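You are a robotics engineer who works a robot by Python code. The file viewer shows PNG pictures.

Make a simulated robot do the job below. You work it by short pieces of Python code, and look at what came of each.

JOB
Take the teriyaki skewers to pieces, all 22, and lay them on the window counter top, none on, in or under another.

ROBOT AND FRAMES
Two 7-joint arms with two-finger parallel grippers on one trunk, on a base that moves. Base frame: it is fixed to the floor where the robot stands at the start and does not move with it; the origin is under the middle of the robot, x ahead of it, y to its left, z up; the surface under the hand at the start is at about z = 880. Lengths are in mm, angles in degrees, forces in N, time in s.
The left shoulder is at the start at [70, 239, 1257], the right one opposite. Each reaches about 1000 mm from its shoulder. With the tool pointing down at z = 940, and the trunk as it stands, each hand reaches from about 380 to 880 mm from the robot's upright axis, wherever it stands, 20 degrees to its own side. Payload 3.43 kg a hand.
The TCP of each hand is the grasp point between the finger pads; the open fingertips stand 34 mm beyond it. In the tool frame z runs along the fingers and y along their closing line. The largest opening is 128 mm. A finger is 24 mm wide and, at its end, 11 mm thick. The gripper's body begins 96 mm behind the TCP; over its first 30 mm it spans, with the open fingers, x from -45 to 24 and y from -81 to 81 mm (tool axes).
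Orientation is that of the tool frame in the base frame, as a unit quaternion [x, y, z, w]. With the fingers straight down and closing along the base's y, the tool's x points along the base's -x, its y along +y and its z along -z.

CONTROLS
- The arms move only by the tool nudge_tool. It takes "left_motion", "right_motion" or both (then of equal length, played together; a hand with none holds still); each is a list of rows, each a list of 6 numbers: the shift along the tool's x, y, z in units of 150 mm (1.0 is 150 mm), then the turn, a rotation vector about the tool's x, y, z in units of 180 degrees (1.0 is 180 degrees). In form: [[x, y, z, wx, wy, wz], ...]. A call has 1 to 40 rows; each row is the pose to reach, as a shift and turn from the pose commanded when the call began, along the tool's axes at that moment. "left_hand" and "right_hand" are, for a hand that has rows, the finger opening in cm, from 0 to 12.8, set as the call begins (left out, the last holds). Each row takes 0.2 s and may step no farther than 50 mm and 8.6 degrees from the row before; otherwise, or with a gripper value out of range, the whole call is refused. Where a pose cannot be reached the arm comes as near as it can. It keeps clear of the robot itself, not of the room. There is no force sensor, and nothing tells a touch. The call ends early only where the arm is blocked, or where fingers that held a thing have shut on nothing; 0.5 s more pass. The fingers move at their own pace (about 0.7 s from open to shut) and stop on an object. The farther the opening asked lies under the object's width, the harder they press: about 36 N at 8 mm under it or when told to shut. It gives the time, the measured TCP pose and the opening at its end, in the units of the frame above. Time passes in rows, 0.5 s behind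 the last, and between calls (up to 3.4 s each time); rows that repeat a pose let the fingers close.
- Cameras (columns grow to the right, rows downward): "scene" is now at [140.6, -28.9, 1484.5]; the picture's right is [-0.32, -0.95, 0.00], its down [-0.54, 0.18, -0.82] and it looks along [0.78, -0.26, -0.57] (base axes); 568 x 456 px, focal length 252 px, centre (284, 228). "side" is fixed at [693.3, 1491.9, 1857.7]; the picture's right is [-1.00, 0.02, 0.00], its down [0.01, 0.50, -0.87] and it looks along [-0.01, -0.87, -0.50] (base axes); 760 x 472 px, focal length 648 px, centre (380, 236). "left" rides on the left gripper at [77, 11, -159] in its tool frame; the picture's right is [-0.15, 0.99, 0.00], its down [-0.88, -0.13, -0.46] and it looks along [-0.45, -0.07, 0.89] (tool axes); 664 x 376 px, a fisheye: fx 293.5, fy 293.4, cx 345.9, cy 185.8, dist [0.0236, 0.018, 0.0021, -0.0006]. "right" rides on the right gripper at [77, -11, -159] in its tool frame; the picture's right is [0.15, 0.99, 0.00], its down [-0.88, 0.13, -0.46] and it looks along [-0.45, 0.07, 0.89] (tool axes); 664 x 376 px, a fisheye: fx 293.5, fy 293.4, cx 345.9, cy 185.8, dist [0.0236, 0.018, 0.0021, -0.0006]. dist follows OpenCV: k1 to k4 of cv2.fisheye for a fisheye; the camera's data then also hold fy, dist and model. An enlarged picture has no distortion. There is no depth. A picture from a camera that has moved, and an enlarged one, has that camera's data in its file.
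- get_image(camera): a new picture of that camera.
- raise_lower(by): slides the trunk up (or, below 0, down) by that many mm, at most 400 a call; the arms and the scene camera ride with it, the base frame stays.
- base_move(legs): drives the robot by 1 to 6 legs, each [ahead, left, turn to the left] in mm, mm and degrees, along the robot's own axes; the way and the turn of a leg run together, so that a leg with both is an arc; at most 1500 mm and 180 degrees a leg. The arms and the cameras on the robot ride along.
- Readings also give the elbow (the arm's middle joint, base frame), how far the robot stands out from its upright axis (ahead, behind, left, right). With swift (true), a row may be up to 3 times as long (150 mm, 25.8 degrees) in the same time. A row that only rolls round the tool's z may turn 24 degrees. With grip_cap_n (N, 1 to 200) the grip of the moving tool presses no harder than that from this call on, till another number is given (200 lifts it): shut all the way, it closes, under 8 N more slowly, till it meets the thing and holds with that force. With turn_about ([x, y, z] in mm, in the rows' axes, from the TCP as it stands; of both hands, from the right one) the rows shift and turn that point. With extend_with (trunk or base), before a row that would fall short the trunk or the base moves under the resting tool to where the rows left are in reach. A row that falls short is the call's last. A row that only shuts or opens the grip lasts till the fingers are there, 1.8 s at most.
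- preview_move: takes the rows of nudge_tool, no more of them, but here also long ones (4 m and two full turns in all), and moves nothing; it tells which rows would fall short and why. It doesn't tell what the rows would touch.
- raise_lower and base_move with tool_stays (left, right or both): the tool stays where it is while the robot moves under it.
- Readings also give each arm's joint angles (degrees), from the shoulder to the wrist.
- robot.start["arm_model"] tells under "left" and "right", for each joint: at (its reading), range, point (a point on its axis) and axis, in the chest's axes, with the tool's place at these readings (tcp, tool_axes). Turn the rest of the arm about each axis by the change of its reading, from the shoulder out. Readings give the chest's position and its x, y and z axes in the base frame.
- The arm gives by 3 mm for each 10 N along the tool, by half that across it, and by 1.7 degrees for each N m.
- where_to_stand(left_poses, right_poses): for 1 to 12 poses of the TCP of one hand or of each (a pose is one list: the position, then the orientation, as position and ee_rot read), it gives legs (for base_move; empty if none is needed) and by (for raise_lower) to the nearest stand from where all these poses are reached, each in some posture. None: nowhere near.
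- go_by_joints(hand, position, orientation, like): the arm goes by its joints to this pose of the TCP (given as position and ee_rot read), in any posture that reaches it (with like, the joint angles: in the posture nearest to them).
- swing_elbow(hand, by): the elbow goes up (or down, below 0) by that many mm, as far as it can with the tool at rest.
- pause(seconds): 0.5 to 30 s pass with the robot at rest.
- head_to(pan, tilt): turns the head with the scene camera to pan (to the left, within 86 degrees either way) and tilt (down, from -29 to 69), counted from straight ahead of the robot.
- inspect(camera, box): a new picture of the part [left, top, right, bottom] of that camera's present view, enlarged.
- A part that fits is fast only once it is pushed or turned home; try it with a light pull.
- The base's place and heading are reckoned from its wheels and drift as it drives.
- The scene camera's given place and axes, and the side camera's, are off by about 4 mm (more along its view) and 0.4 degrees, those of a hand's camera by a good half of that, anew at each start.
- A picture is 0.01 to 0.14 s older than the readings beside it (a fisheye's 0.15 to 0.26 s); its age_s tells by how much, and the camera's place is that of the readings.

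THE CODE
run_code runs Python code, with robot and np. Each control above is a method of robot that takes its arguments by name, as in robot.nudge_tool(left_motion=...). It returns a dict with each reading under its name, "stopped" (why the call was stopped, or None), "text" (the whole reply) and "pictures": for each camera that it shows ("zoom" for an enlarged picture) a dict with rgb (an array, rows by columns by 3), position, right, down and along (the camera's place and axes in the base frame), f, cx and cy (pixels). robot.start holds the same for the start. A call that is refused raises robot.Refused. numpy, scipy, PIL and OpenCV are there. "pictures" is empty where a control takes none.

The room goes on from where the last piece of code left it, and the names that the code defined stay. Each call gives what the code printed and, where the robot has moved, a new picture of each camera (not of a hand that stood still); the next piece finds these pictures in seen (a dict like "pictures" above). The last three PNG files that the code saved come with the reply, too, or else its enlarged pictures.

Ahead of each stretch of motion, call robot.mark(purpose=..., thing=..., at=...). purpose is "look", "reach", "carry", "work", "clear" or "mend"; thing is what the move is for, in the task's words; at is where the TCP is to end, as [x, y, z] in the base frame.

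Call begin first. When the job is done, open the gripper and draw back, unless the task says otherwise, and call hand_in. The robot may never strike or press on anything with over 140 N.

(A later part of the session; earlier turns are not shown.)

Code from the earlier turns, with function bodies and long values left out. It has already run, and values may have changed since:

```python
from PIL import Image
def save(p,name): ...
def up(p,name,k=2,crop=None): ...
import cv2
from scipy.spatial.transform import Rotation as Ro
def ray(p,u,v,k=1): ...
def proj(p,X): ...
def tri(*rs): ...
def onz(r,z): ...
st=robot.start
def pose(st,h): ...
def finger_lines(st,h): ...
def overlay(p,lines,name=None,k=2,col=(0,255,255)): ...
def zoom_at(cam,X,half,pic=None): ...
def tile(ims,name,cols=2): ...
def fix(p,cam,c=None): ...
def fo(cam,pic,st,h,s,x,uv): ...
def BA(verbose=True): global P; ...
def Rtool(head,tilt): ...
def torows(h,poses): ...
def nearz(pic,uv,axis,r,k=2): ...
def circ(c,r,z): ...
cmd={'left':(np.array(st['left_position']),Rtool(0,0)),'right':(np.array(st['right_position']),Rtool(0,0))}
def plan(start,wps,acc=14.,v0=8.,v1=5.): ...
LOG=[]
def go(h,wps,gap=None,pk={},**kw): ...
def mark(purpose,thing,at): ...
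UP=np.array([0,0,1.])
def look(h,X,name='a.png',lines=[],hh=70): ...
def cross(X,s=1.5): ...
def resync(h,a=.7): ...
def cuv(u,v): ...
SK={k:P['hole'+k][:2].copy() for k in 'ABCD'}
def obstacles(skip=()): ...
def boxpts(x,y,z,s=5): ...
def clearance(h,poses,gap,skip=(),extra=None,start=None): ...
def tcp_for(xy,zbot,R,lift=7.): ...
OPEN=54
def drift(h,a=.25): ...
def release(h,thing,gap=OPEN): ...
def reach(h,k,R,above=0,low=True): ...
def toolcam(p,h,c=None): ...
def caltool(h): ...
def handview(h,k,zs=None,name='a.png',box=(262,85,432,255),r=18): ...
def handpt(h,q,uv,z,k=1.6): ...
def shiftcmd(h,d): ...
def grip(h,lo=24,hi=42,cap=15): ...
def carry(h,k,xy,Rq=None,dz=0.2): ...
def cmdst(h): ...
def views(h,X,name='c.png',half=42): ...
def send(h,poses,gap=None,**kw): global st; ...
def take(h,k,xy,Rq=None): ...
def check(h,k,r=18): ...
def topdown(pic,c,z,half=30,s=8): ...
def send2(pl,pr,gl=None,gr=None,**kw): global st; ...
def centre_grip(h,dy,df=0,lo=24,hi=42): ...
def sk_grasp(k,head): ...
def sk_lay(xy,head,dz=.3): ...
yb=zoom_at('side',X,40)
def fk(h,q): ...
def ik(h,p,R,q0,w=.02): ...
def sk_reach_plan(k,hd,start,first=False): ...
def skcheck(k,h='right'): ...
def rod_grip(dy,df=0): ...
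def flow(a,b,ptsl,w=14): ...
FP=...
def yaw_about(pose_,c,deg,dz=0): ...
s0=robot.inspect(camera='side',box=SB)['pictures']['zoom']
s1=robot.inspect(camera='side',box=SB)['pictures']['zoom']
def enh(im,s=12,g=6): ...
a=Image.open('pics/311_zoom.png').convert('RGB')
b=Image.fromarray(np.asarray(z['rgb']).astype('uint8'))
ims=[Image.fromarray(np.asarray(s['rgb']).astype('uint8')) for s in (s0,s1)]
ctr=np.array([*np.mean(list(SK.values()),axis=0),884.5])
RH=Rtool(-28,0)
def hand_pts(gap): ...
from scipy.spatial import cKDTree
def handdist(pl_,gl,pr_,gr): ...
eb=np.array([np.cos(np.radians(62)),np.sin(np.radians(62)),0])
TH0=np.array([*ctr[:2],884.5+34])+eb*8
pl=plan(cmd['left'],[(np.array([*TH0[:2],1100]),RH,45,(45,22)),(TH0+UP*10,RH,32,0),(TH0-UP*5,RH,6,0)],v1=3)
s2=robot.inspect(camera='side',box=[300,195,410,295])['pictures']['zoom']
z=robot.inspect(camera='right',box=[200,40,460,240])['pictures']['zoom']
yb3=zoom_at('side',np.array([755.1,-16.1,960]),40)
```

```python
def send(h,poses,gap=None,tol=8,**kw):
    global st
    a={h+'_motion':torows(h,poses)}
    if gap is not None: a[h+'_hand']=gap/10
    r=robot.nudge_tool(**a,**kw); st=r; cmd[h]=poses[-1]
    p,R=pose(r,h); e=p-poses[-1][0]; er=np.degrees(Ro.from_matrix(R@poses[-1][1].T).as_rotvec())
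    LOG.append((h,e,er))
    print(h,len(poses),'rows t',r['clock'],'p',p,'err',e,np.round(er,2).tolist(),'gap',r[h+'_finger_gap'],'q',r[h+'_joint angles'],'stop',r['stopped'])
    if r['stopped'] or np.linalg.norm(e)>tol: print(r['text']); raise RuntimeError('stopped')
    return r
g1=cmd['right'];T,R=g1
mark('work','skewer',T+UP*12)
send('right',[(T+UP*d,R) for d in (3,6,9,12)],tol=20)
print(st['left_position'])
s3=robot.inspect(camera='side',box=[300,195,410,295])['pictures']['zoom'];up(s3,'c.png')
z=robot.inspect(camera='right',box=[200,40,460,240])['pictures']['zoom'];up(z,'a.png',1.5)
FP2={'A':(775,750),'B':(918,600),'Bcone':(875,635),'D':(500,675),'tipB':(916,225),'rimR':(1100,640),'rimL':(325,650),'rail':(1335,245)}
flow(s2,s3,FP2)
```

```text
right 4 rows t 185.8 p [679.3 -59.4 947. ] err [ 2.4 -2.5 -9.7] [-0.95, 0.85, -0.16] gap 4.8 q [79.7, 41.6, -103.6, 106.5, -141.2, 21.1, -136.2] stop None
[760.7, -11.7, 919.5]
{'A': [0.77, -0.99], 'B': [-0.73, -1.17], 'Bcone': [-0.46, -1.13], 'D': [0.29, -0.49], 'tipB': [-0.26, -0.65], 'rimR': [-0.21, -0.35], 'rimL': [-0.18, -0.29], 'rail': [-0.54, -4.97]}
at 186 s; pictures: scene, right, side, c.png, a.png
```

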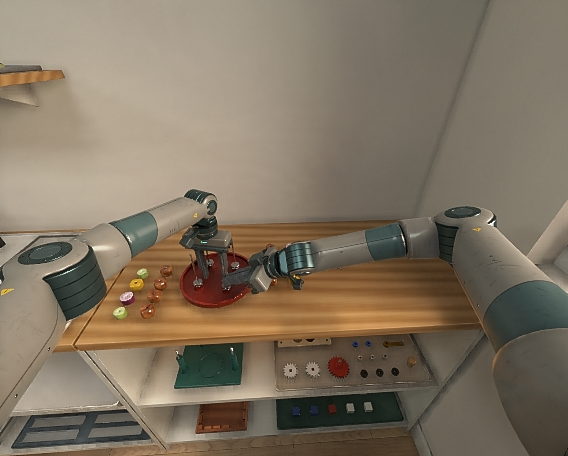

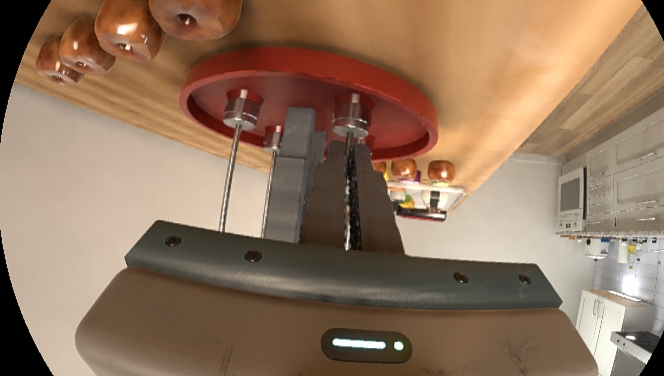

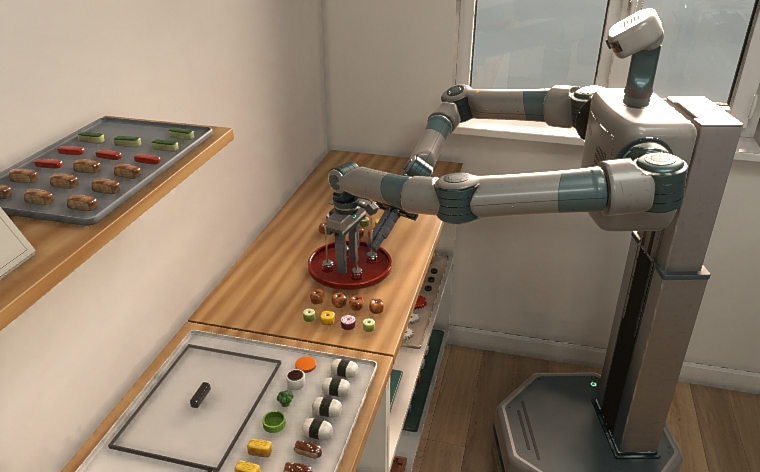

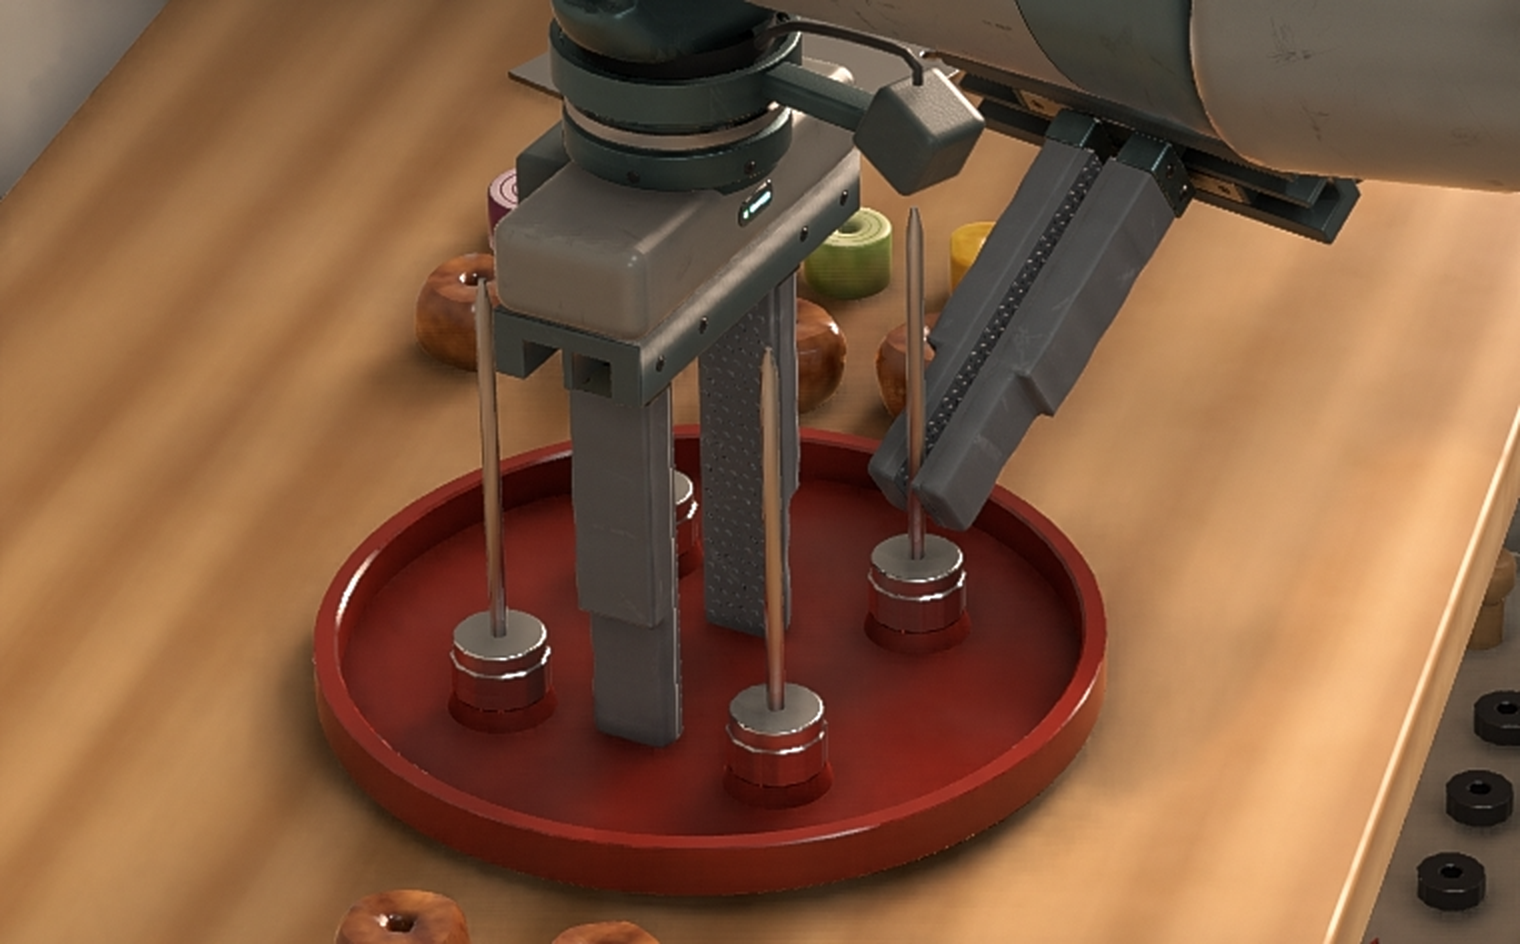

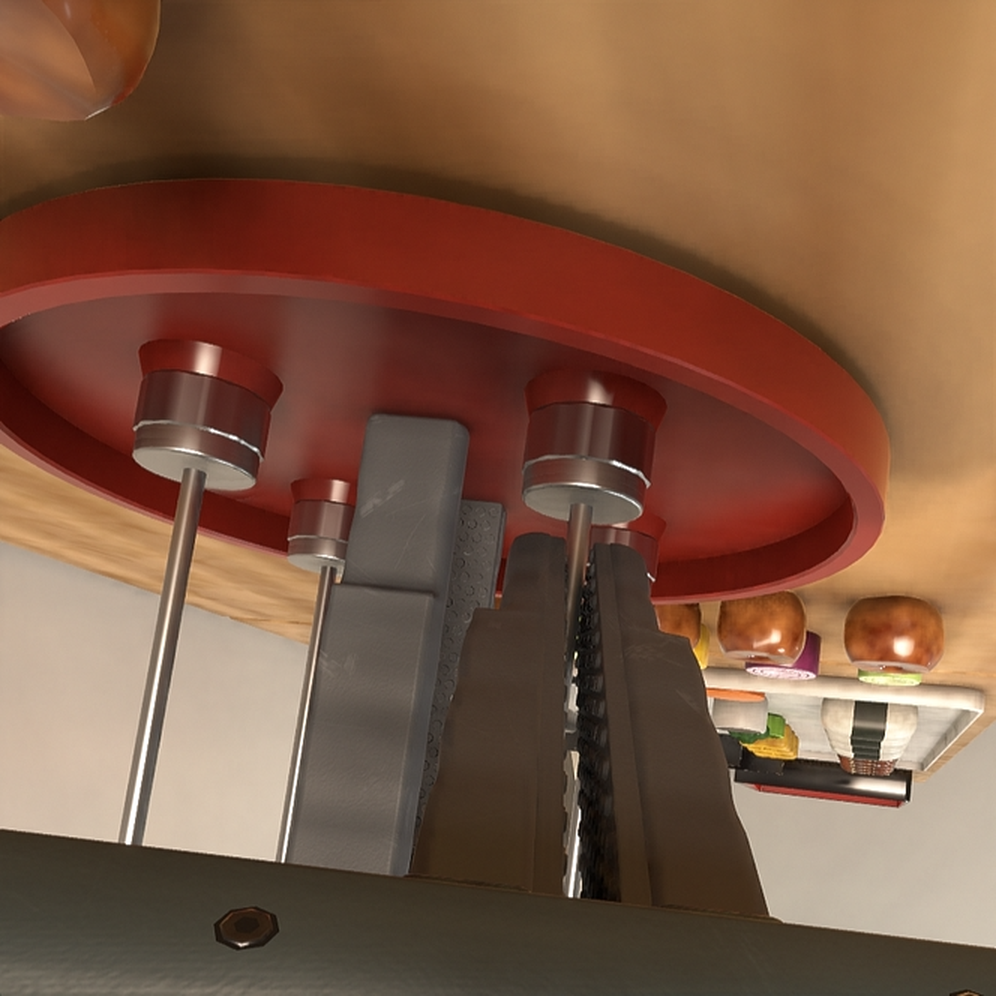

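```python
stH=st
zs_=zoom_at('scene',cmd['left'][0]+UP*100,32)
p,R=np.array([760,-10,918.8]),RH
L=[[p+R@np.array(c) for c in [(24,75,-96),(24,-75,-96),(-24,-75,-96),(-24,75,-96),(24,75,-96)]]]+finger_lines({'left_position':p,'left_ee_rot':Ro.from_matrix(R).as_quat(),'left_finger_gap':55},'left')
overlay(fix(s3,'side'),L,'a.png');overlay(fix(zs_,'scene'),L,'b.png')
T,R=g1
mark('clear','skewer',T+UP*2.5)
send('right',[(T+UP*7,R),(T+UP*2.5,R)])
p0,R0=cmd['left'];PARK=np.array([560,235,1140.])
pl=plan(cmd['left'],[(np.array([*p0[:2],1105]),R0,36,(25,50)),(PARK,Rtool(-12,8),45,0)])
print(clearance('left',pl,OPEN,skip=('tray',)))
mark('clear','tray of the teriyaki skewers',PARK)
send2(pl,[cmd['right']],gr=46)
```

```text
right 2 rows t 186.6 p [679.1 -59.5 946.9] err [ 2.2 -2.6 -0.3] [-0.43, 0.25, -0.08] gap 4.0 q [78.7, 41.8, -102.7, 106.3, -142.3, 20.7, -136.2] stop None
[(4.2, 'table'), (11.2, 'spikeD'), (17.3, 'spikeB'), (17.5, 'sockD')]
left 16 p [ 559.3  238.3 1140.3] err [-0.7  3.3  0.3] [0.17, 0.14, -0.07] gap 54.3 elbow [367.1, 537.1, 1320.8]
right 16 p [678.7 -58.5 947.6] err [ 1.8 -1.6  0.4] [-0.11, -0.05, -0.1] gap 45.9 elbow [405.2, -501.5, 1182.0]
at 191 s; pictures: scene, right, left, side, a.png, b.png
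```

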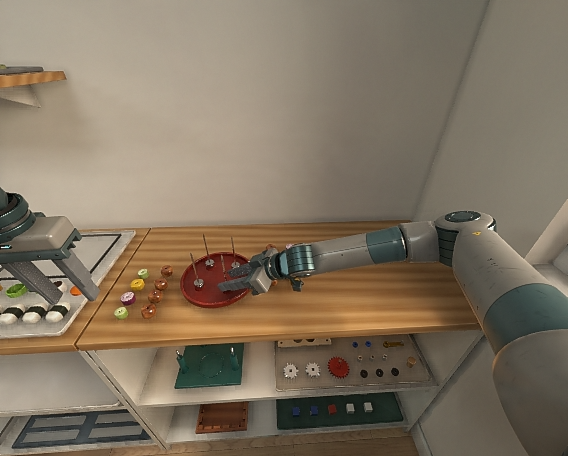

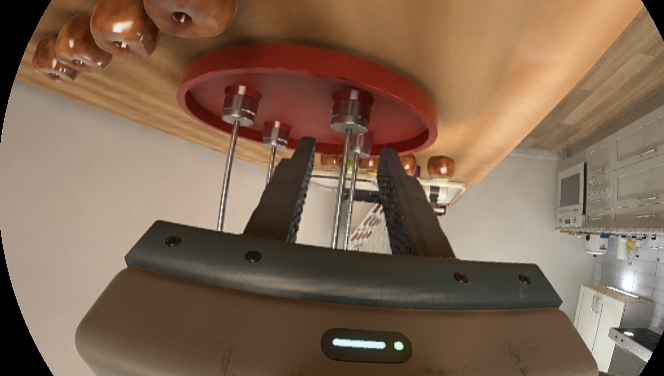

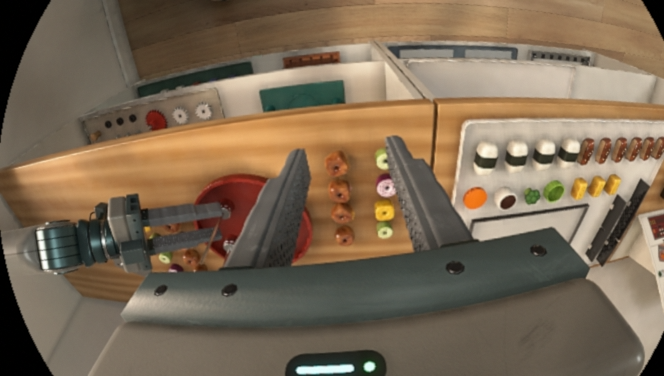

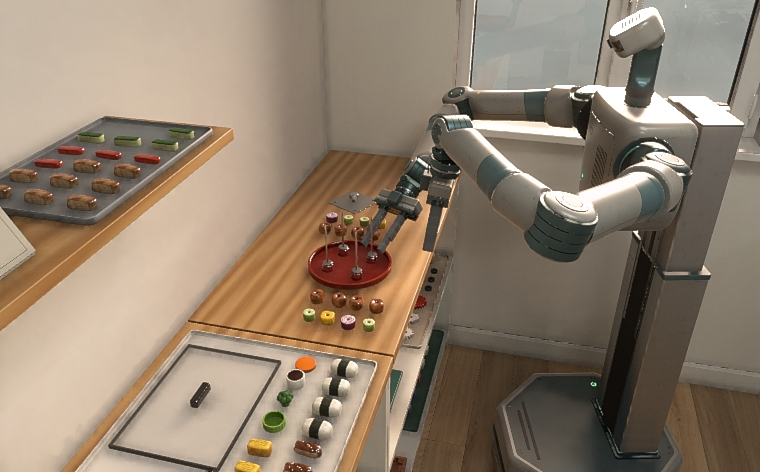

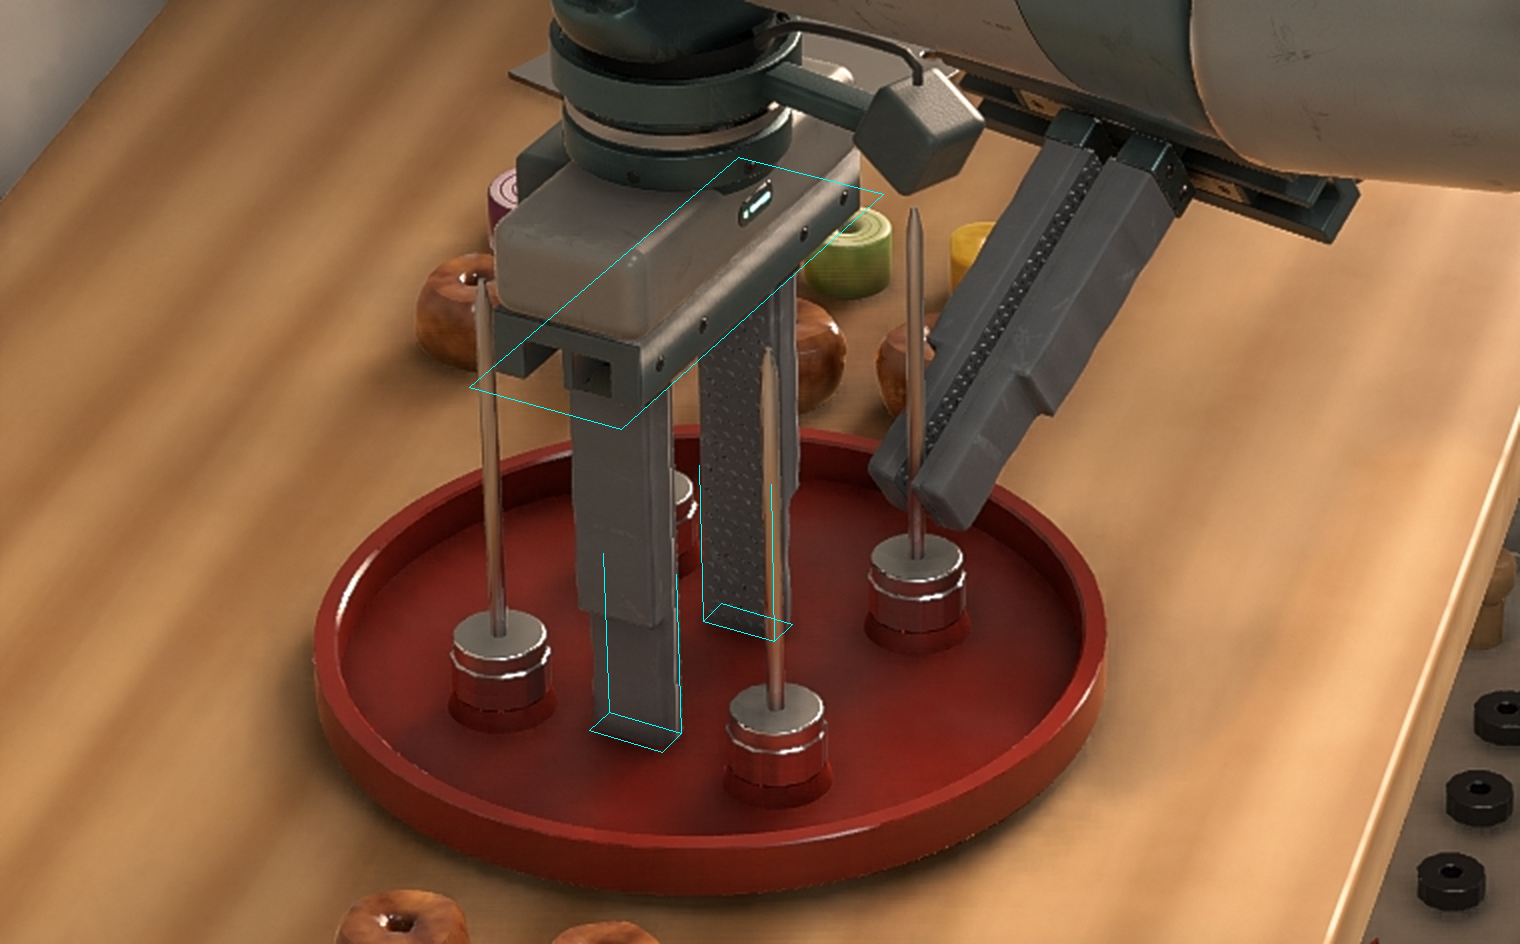

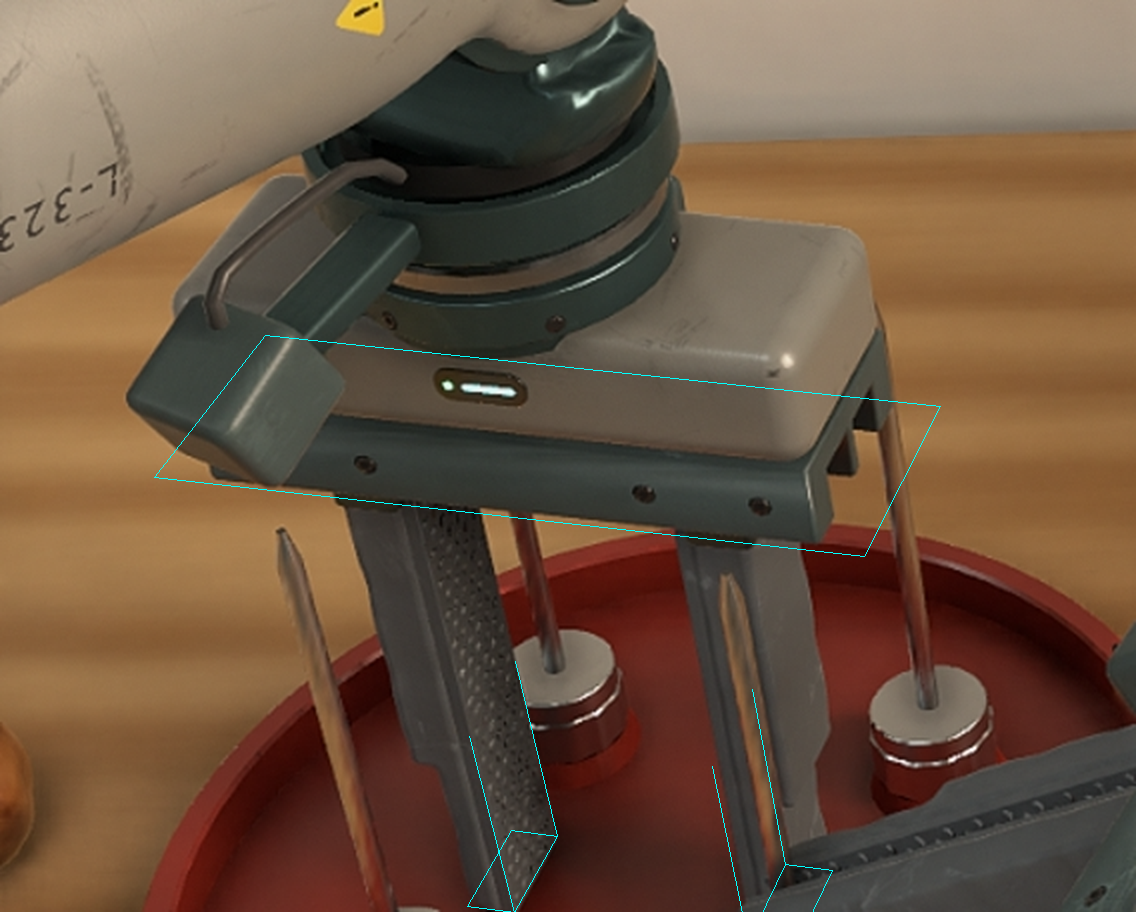

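```python
def foot_pose(k,head,tilt,fw=2.,z=897.5,dz=0):
    R=Rtool(head,tilt);f=np.cross(R[:,1],UP)
    return np.array([*SK[k],z+dz])+f*fw-34*R[:,2],R
q0=np.array(st['right_joint angles'])
for k in 'BD':
  for tilt in (38,45):
    q=np.array([80,30,-95,100,-130,60,-110.])
    for hd in (-43,-13,17,47,77,107,137):
        q,e=ik('right',*foot_pose(k,hd,tilt),q);print(k,tilt,hd,q,round(e,1),fk('right',q)[2][3])
X=np.array([*ctr[:2],950]); ya=zoom_at('scene',X,36); yc=zoom_at('side',X,44)
L=sum([cross(np.array([*SK[k],1025.]))+[circ(SK[k],13.3,908.2)] for k in 'ABCD'],[])
overlay(fix(yc,'side'),L,'b.png');q_=skcheck('B')
```

```text
B 38 -43 [  77.1    5.4  -94.7   84.7 -134.2  104.   -58.4] 0.0 [ 488.2 -246.9 1158.1]
B 38 -13 [  79.8   16.   -99.6  100.8 -139.5   87.9  -76.1] 0.0 [ 483.2 -326.  1176.8]
B 38 17 [  82.8   26.4 -103.8  106.9 -140.    64.  -100.5] 0.0 [ 463.8 -401.3 1199.2]
B 38 47 [  88.3   32.1 -110.8  101.6 -121.1   36.2 -140.1] 0.0 [ 448.9 -440.7 1233.9]
B 38 77 [ 103.7   21.3 -144.    89.8 -161.   -13.2 -106.9] 35.8 [ 470.9 -376.9 1327.4]
B 38 107 [  97.8   17.6 -144.    71.6 -161.   -41.3 -126.5] 86.5 [ 484.  -350.6 1286.7]
B 38 137 [  75.7    0.2 -144.     5.  -161.  -101.  -131.1] 144.9 [ 478.8 -221.7 1125.3]
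B 45 -43 [  75.3    3.4  -96.2   84.7 -141.1  108.2  -57.3] 0.0 [ 484.7 -232.3 1144.2]
B 45 -13 [  78.7   15.2 -102.3  103.2 -147.8   90.9  -71.8] 0.0 [ 482.3 -320.6 1167. ]
B 45 17 [  82.7   27.1 -107.8  110.2 -151.8   63.3  -91.8] 0.0 [ 461.  -406.8 1196.2]
B 45 47 [  94.9   30.7 -124.8  104.1 -144.5   23.9 -112.8] 0.0 [ 452.3 -435.1 1270.6]
B 45 77 [ 103.    22.2 -144.    86.9 -161.   -18.9 -107.6] 5.4 [ 469.7 -383.3 1321.4]
B 45 107 [  95.    16.7 -144.    63.7 -161.   -51.8 -125.1] 60.8 [ 486.7 -344.  1266.6]
B 45 137 [  75.4    0.3 -144.     5.  -161.  -103.5 -129.7] 119.4 [ 478.  -222.1 1123. ]
D 38 -43 [  79.    -9.3  -95.5   44.8 -132.8   86.8  -77.3] 0.0 [ 479.2 -137.9 1173.5]
D 38 -13 [  80.6    5.6  -98.2   70.5 -134.9   74.2  -91.2] 0.0 [ 493.  -248.5 1181.7]
D 38 17 [  81.9   15.8 -100.    78.5 -129.4   53.7 -118. ] 0.0 [ 486.1 -324.9 1191.7]
D 38 47 [  89.2   18.2 -113.6   72.   -90.5   29.4 -169. ] 1.7 [ 486.2 -344.3 1237.6]
D 38 77 [  95.5   10.2 -144.    57.4 -161.   -32.3 -100.3] 51.0 [ 495.7 -296.1 1271.3]
D 38 107 [  84.4    3.7 -144.    25.  -161.   -68.  -116.3] 96.2 [ 494.2 -247.7 1188.5]
D 38 137 [  80.5    0.3 -144.    12.7 -161.   -84.8 -132.8] 166.1 [ 488.4 -222.2 1160.1]
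D 45 -43 [  77.8  -10.6  -98.2   45.9 -138.6   88.6  -73.5] 0.0 [ 474.8 -128.8 1164.3]
D 45 -13 [  80.3    5.7 -101.8   74.4 -142.8   75.1  -83.9] 0.0 [ 492.2 -250.1 1177.6]
D 45 17 [  83.1   17.2 -105.8   83.4 -140.8   49.7 -105.2] 0.0 [ 484.6 -335.5 1197.3]
D 45 47 [  80.8   23.  -101.1   75.5 -104.9   29.3 -166.2] 0.0 [ 470.7 -377.3 1185.5]
D 45 77 [  93.8    9.7 -144.    52.3 -161.   -38.1 -100. ] 18.6 [ 496.4 -292.4 1258.6]
D 45 107 [  81.     1.9 -144.    15.7 -161.   -75.9 -114.1] 71.7 [ 489.5 -234.  1163.5]
D 45 137 [  79.6   -0.1 -144.    10.4 -161.   -89.  -130.3] 155.3 [ 486.6 -219.3 1153.3]
at 191 s; pictures: b.png, a.png, c.png
```

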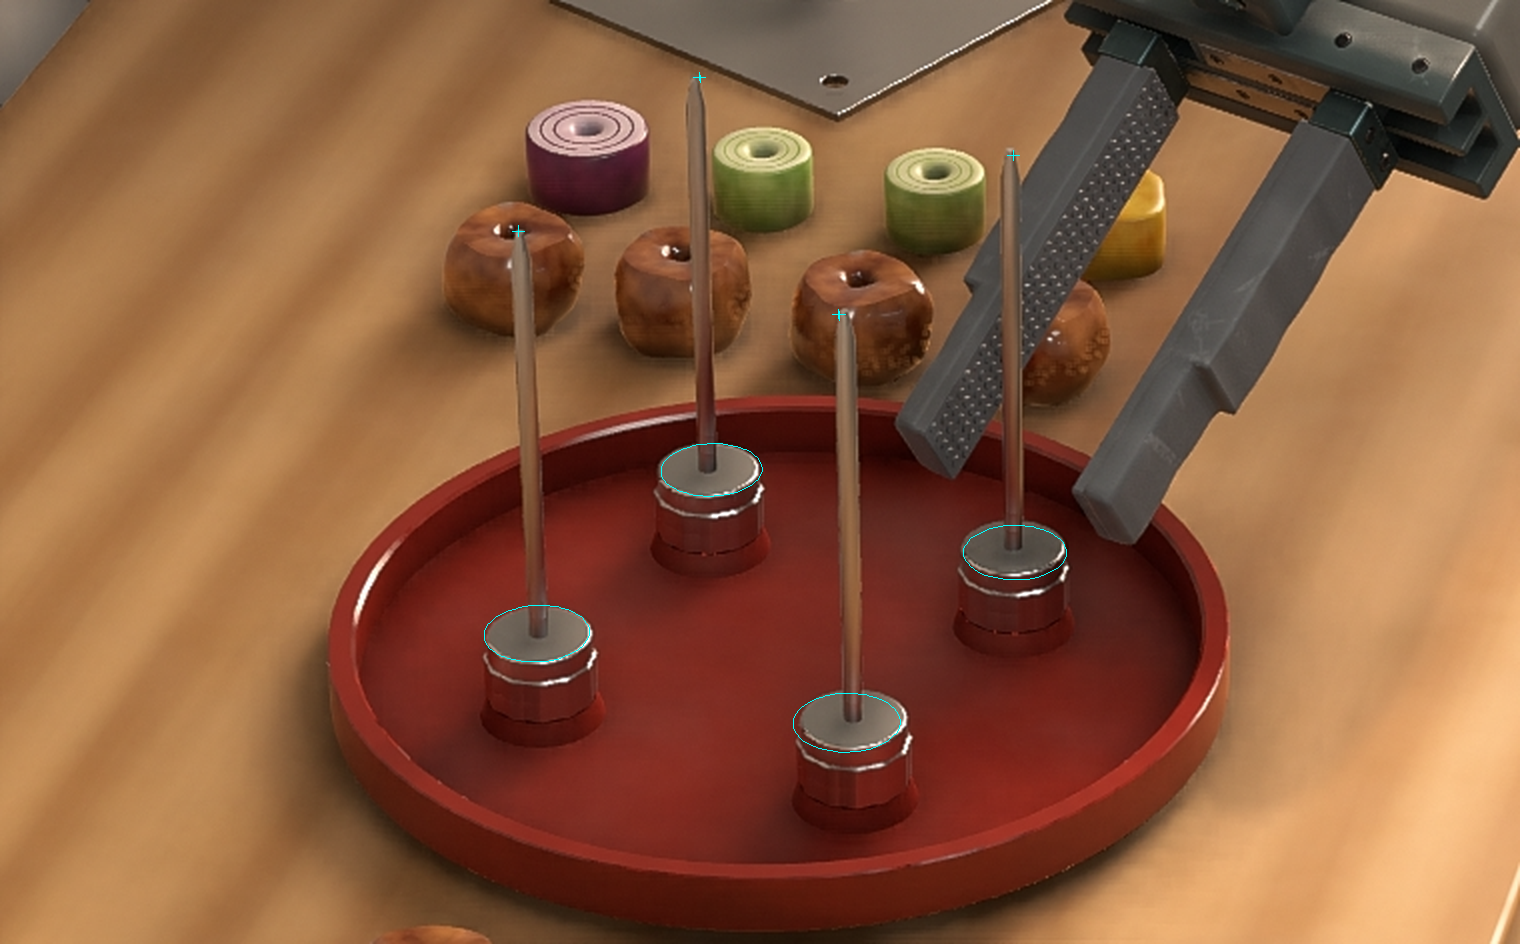

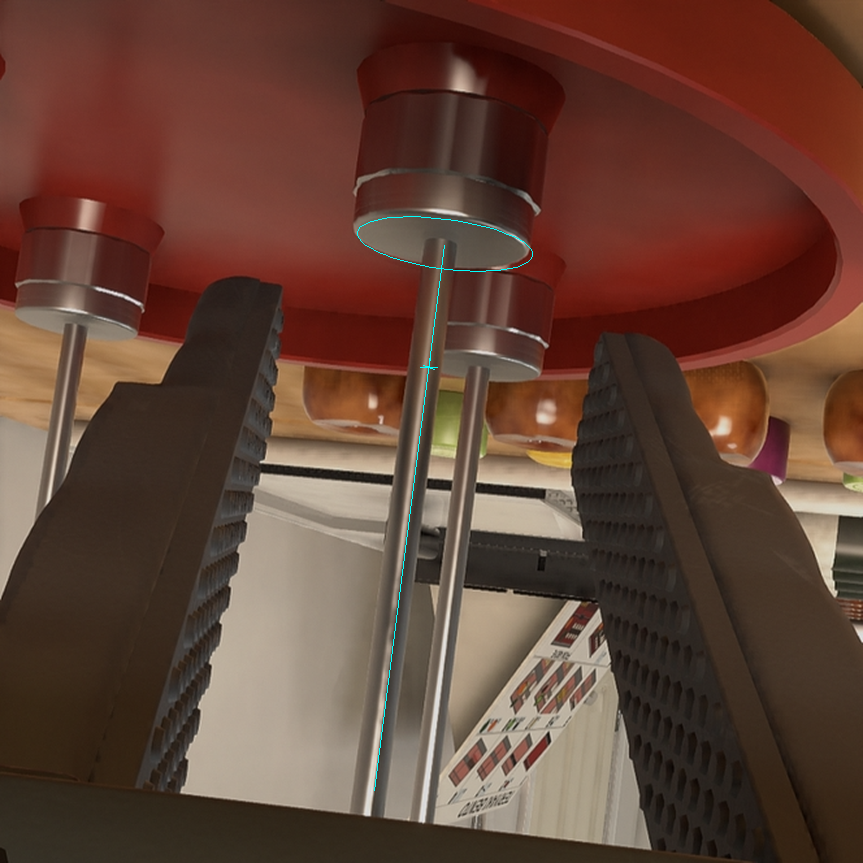

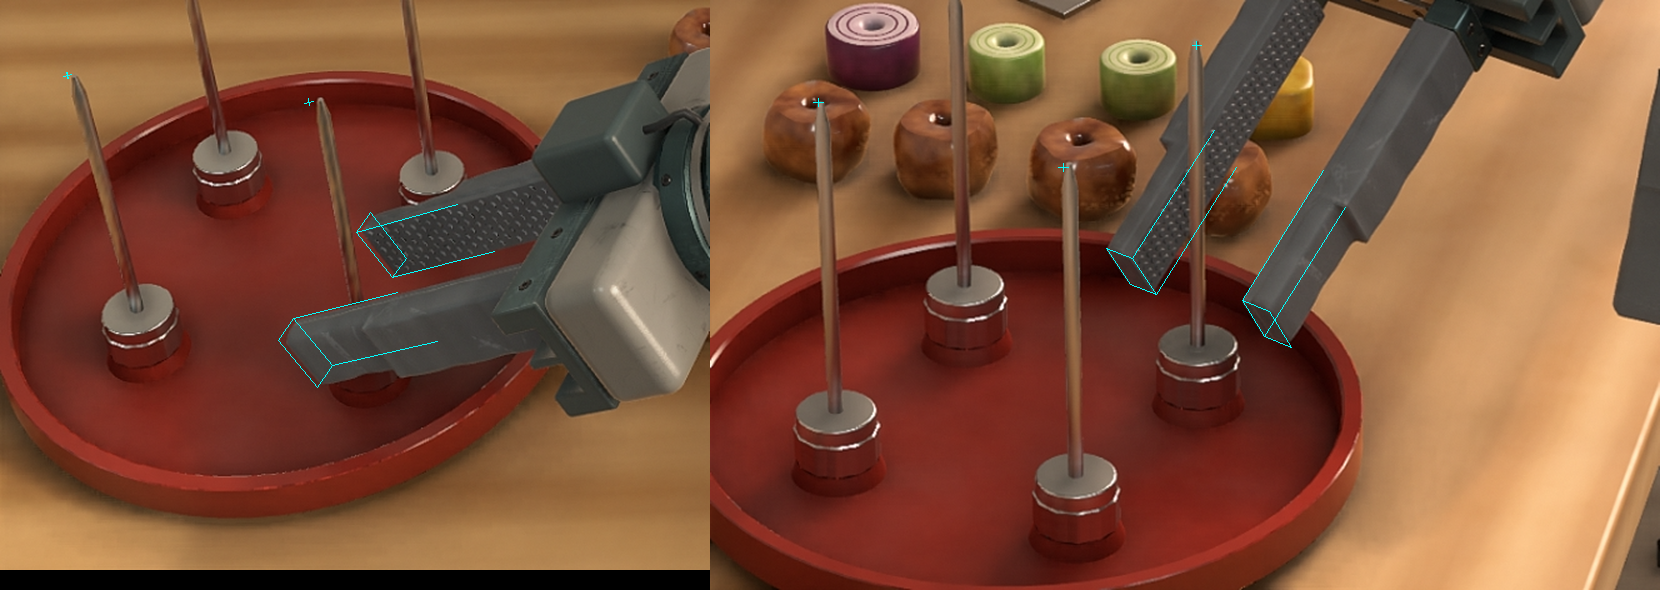

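```python
for k,d in (('A',(-1,-1.2)),('B',(.3,-1.7)),('C',(.3,-.6)),('D',(-.6,-.2))): SK[k]=SK[k]+np.array(d)
shiftcmd('right',[1.,-1.,0])
def ease(n): 
    v=np.minimum(1,np.minimum(np.arange(1,n+1),np.arange(n,0,-1))/2.); return np.cumsum(v)/v.sum()
p0,R0=cmd['right']; tip0=p0+34*R0[:,2]
T,R=foot_pose('B',-12,45); tip1=T+34*R[:,2]
ps=[]
for s in ease(10):
    Rr=Rtool(53+s*(-65),58-13*s); ps.append((tip0+s*(tip1-tip0)-34*Rr[:,2],Rr))
print(clearance('right',ps,46,skip=('tray',)),robot.preview_move(right_motion=torows('right',ps+[foot_pose('B',h,45) for h in range(-4,50,8)]))['text'])
mark('reach','skewer',T);send('right',ps)
q_=skcheck('B')
```

```text
[(7.8, 'sockB'), (10.0, 'table'), (19.8, 'spikeB'), (39.2, 'sockA')] every row is in reach
right 10 rows t 193.5 p [673.6 -32.7 921.4] err [ 0.9 -0.2 -0.1] [0.19, 0.16, -0.11] gap 45.9 q [67.0, 16.9, -87.2, 104.6, -157.2, 97.3, -84.7] stop None
at 194 s; pictures: scene, right, side, a.png, c.png
```

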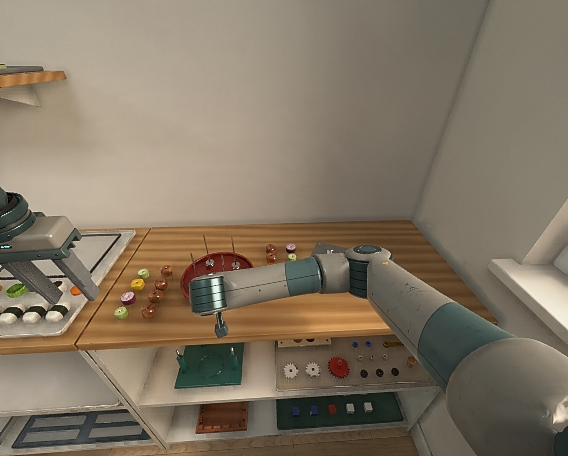

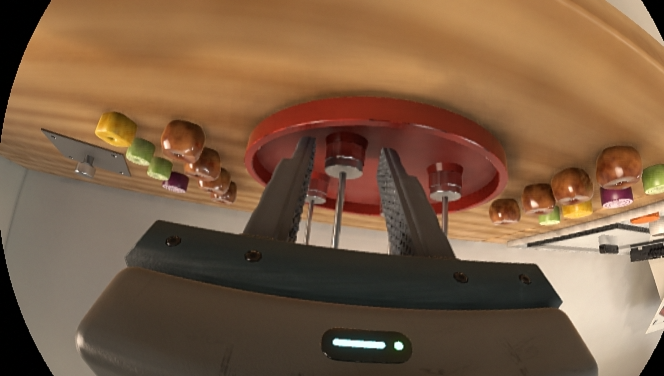

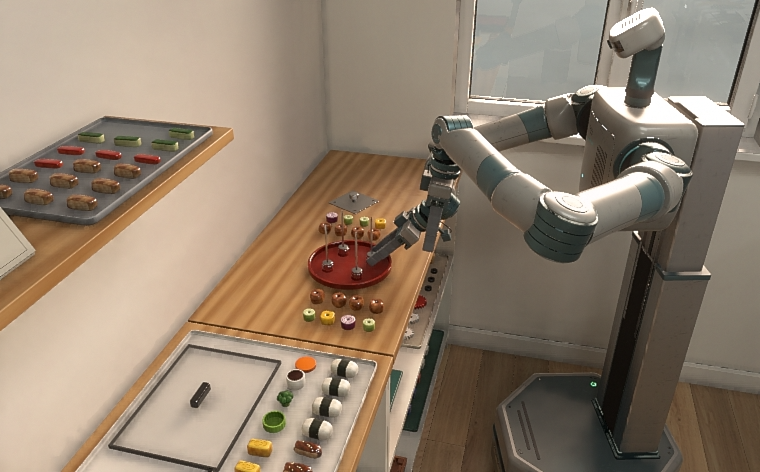

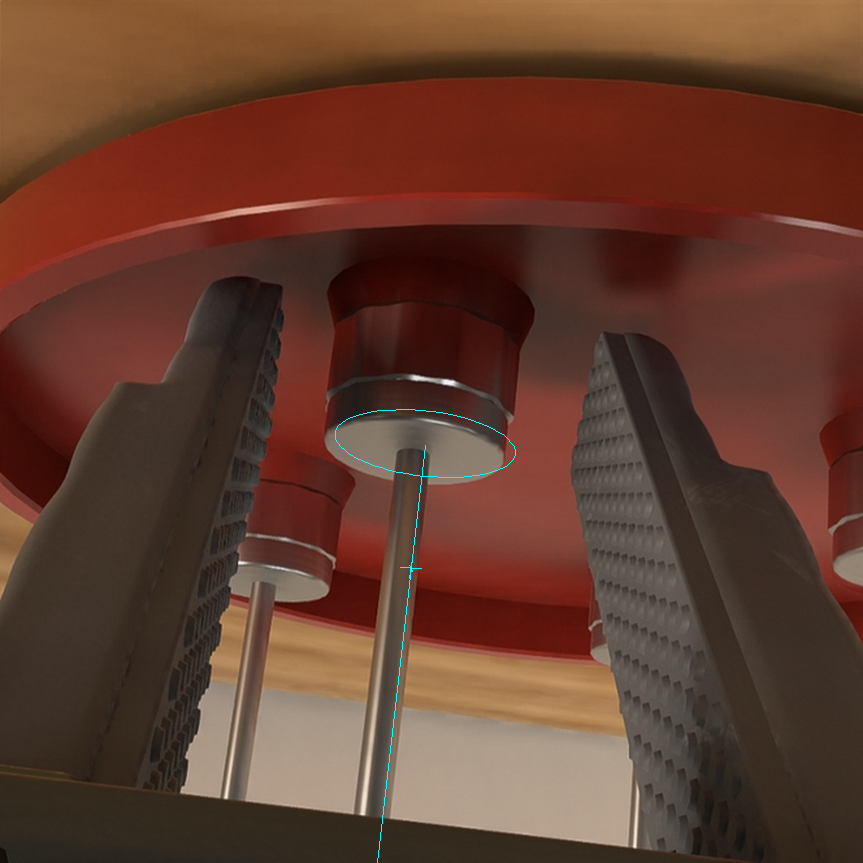

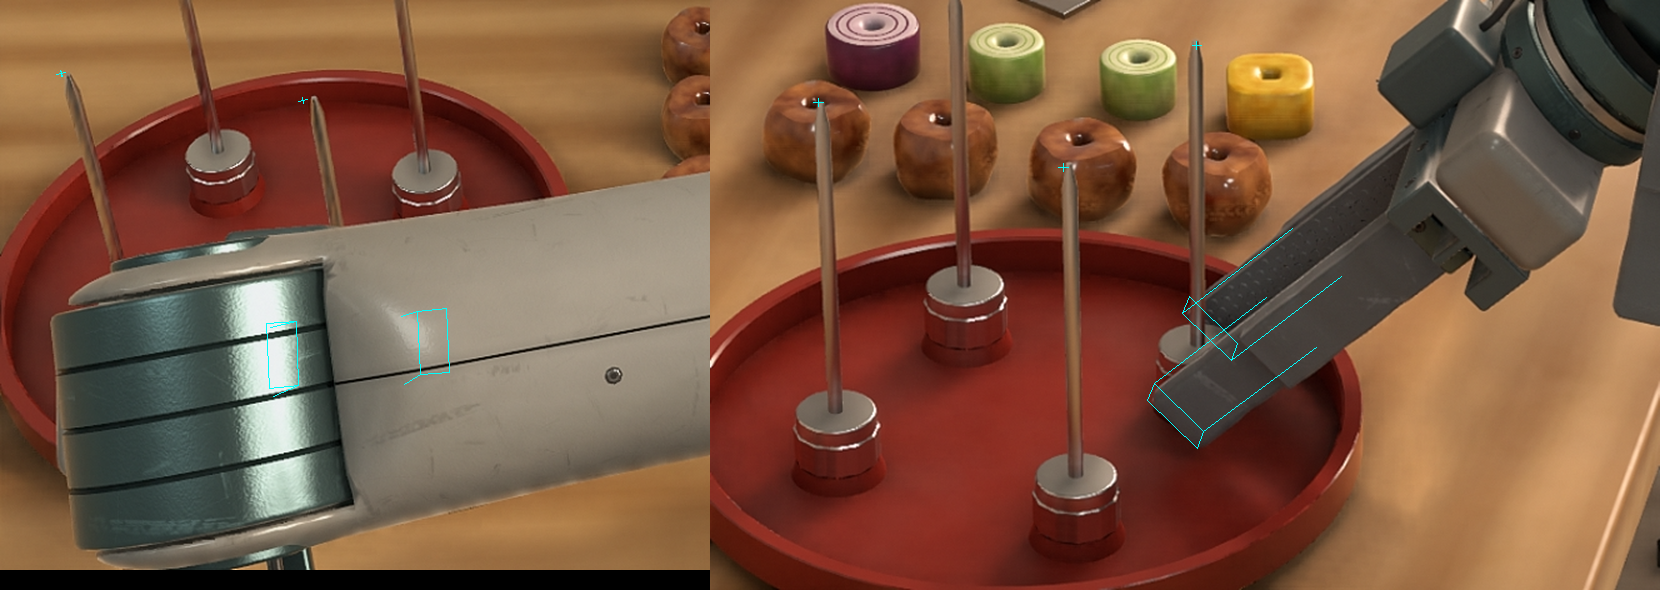

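```python
for k in 'ABCD': SK[k]=SK[k]+np.array([0,-1.2 if k in 'AB' else -.5])
send('right',[foot_pose('B',-12,45)],gap=36)
send('right',[cmd['right']],gap=0,grip_cap_n=50)
ZB=[312,115,384,187]
h0=robot.inspect(camera='right',box=ZB)['pictures']['zoom']
s2=robot.inspect(camera='side',box=[300,195,410,295])['pictures']['zoom']
mark('work','skewer',foot_pose('B',2,45)[0])
send('right',[foot_pose('B',h,45) for h in (-9,-4,2)])
h1=robot.inspect(camera='right',box=ZB)['pictures']['zoom']
s3=robot.inspect(camera='side',box=[300,195,410,295])['pictures']['zoom'];up(s3,'c.png')
FP2={'A':(775,750),'C':(655,520),'D':(500,675),'tipB':(916,220),'tipA':(768,355)}
flow(s2,s3,FP2);tile([overlay(h0,[],k=1),overlay(h1,[],k=1)],'a.png')
```

```text
right 1 rows t 194.4 p [673.4 -32.6 920.6] err [ 0.7  1.1 -0.9] [-0.07, 0.18, -0.09] gap 35.6 q [68.3, 17.0, -89.0, 104.5, -156.1, 96.6, -83.3] stop None
right 1 rows t 195.0 p [673.1 -32.8 920.6] err [ 0.4  0.9 -0.9] [-0.13, 0.19, -0.24] gap 26.6 q [68.4, 17.0, -89.0, 104.5, -156.1, 96.8, -83.3] stop None
right 3 rows t 196.1 p [672.8 -38.7 921.8] err [0.5 0.4 0.3] [-0.19, 0.18, -0.34] gap 26.6 q [72.4, 23.0, -94.4, 109.3, -154.4, 83.8, -89.2] stop None
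{'A': [0.0, 0.0], 'C': [0.01, 0.0], 'D': [0.01, 0.01], 'tipB': [0.04, 0.0], 'tipA': [0.0, -0.01]}
at 196 s; pictures: scene, right, side, c.png, a.png
```

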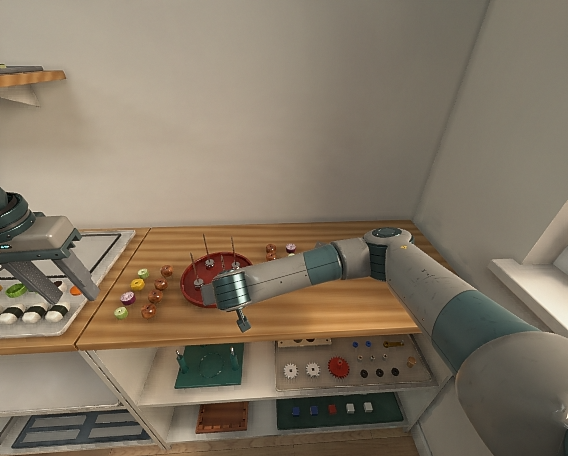

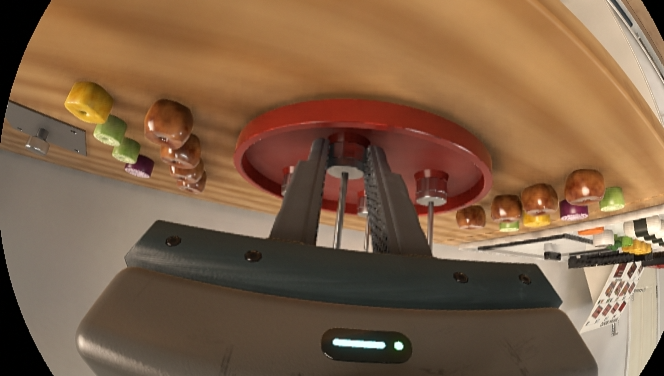

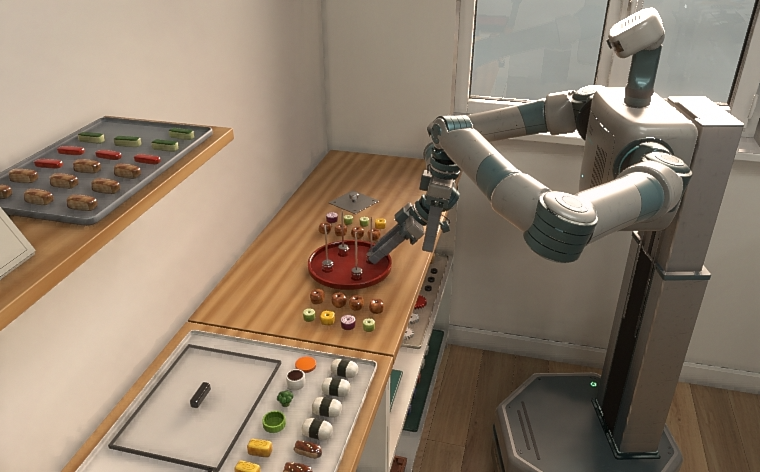

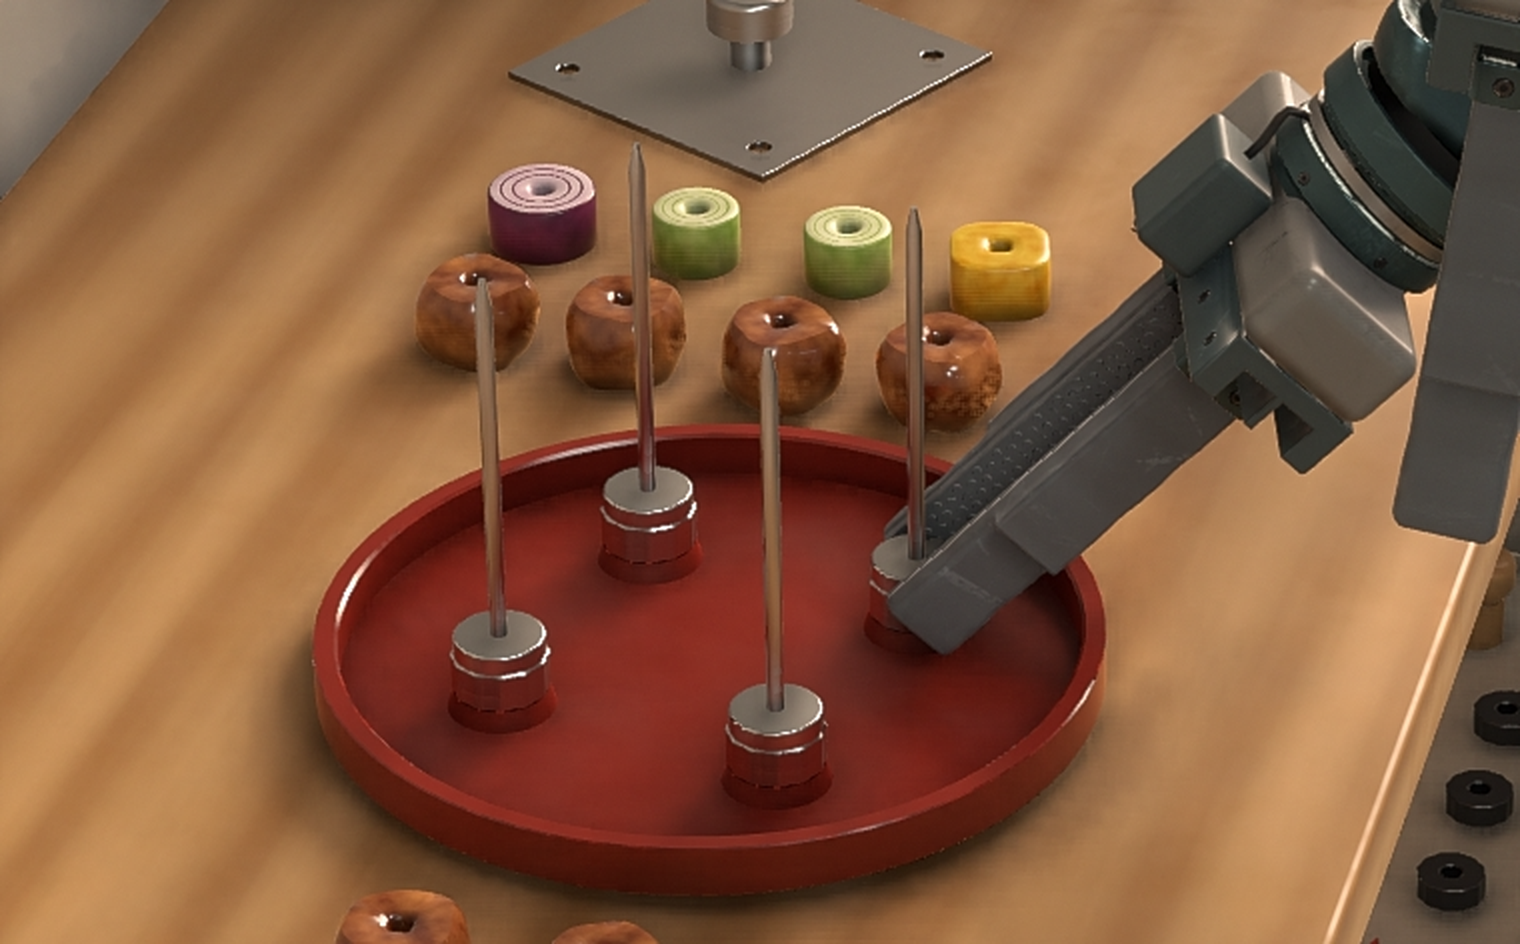

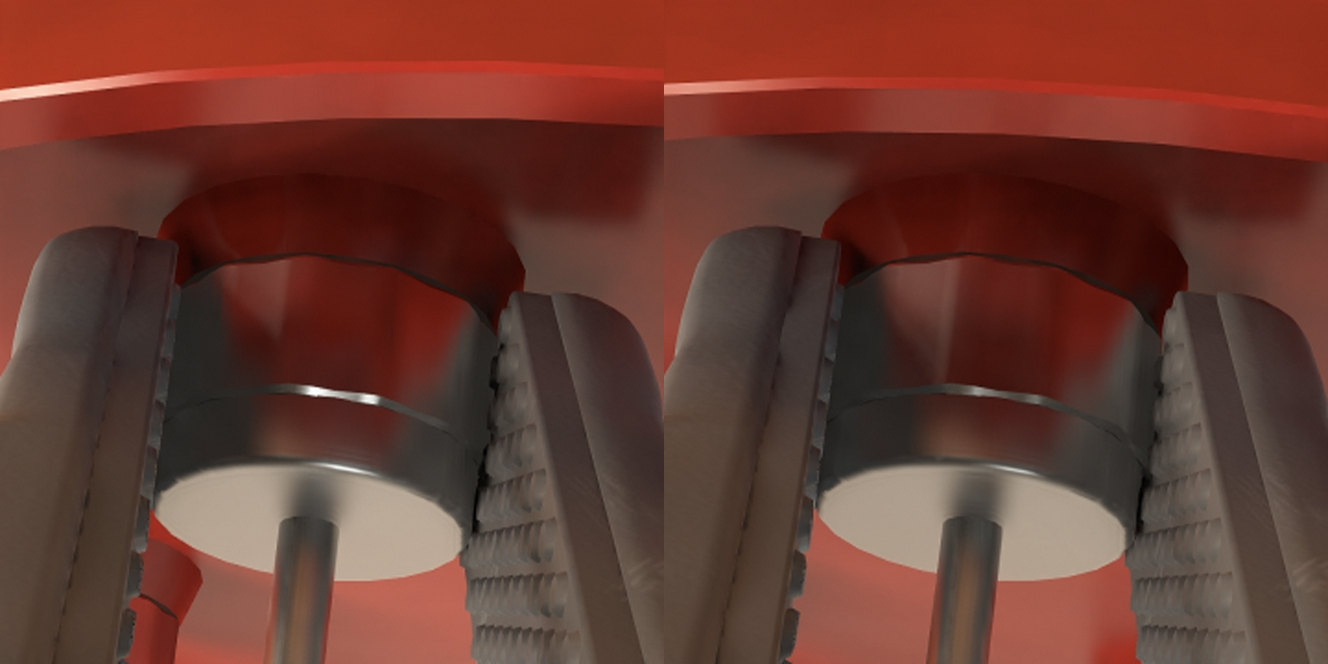

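```python
def tw_look():
    global h1,s3
    h1=robot.inspect(camera='right',box=ZB)['pictures']['zoom']
    s3=robot.inspect(camera='side',box=[300,195,410,295])['pictures']['zoom'];up(s3,'c.png',1.5)
    flow(s2,s3,FP2);tile([overlay(h0,[],k=1),overlay(h1,[],k=1)],'a.png')
ps=[foot_pose('B',h,45,dz=d) for h,d in ((6,.3),(13,.6),(21,1),(29,1.3),(35,1.5))]
mark('work','skewer',ps[-1][0]);send('right',ps);tw_look()
for hh in (52,60,70,80): print(hh,robot.preview_move(right_motion=torows('right',[foot_pose('B',h,45,dz=2) for h in np.linspace(38,hh,8)]))['text'])
```

```text
right 5 rows t 197.5 p [676.7 -50.2 922. ] err [ 0.5  0.7 -1. ] [-0.14, -0.01, -0.3] gap 26.6 q [77.9, 34.8, -100.1, 109.4, -145.3, 48.7, -118.3] stop None
{'A': [0.06, 0.11], 'C': [0.16, 0.04], 'D': [0.1, 0.02], 'tipB': [0.04, -0.22], 'tipA': [-0.05, 0.01]}
52 every row is in reach
60 every row is in reach
70 every row is in reach
80 every row is in reach
at 197 s; pictures: scene, right, side, c.png, a.png
```

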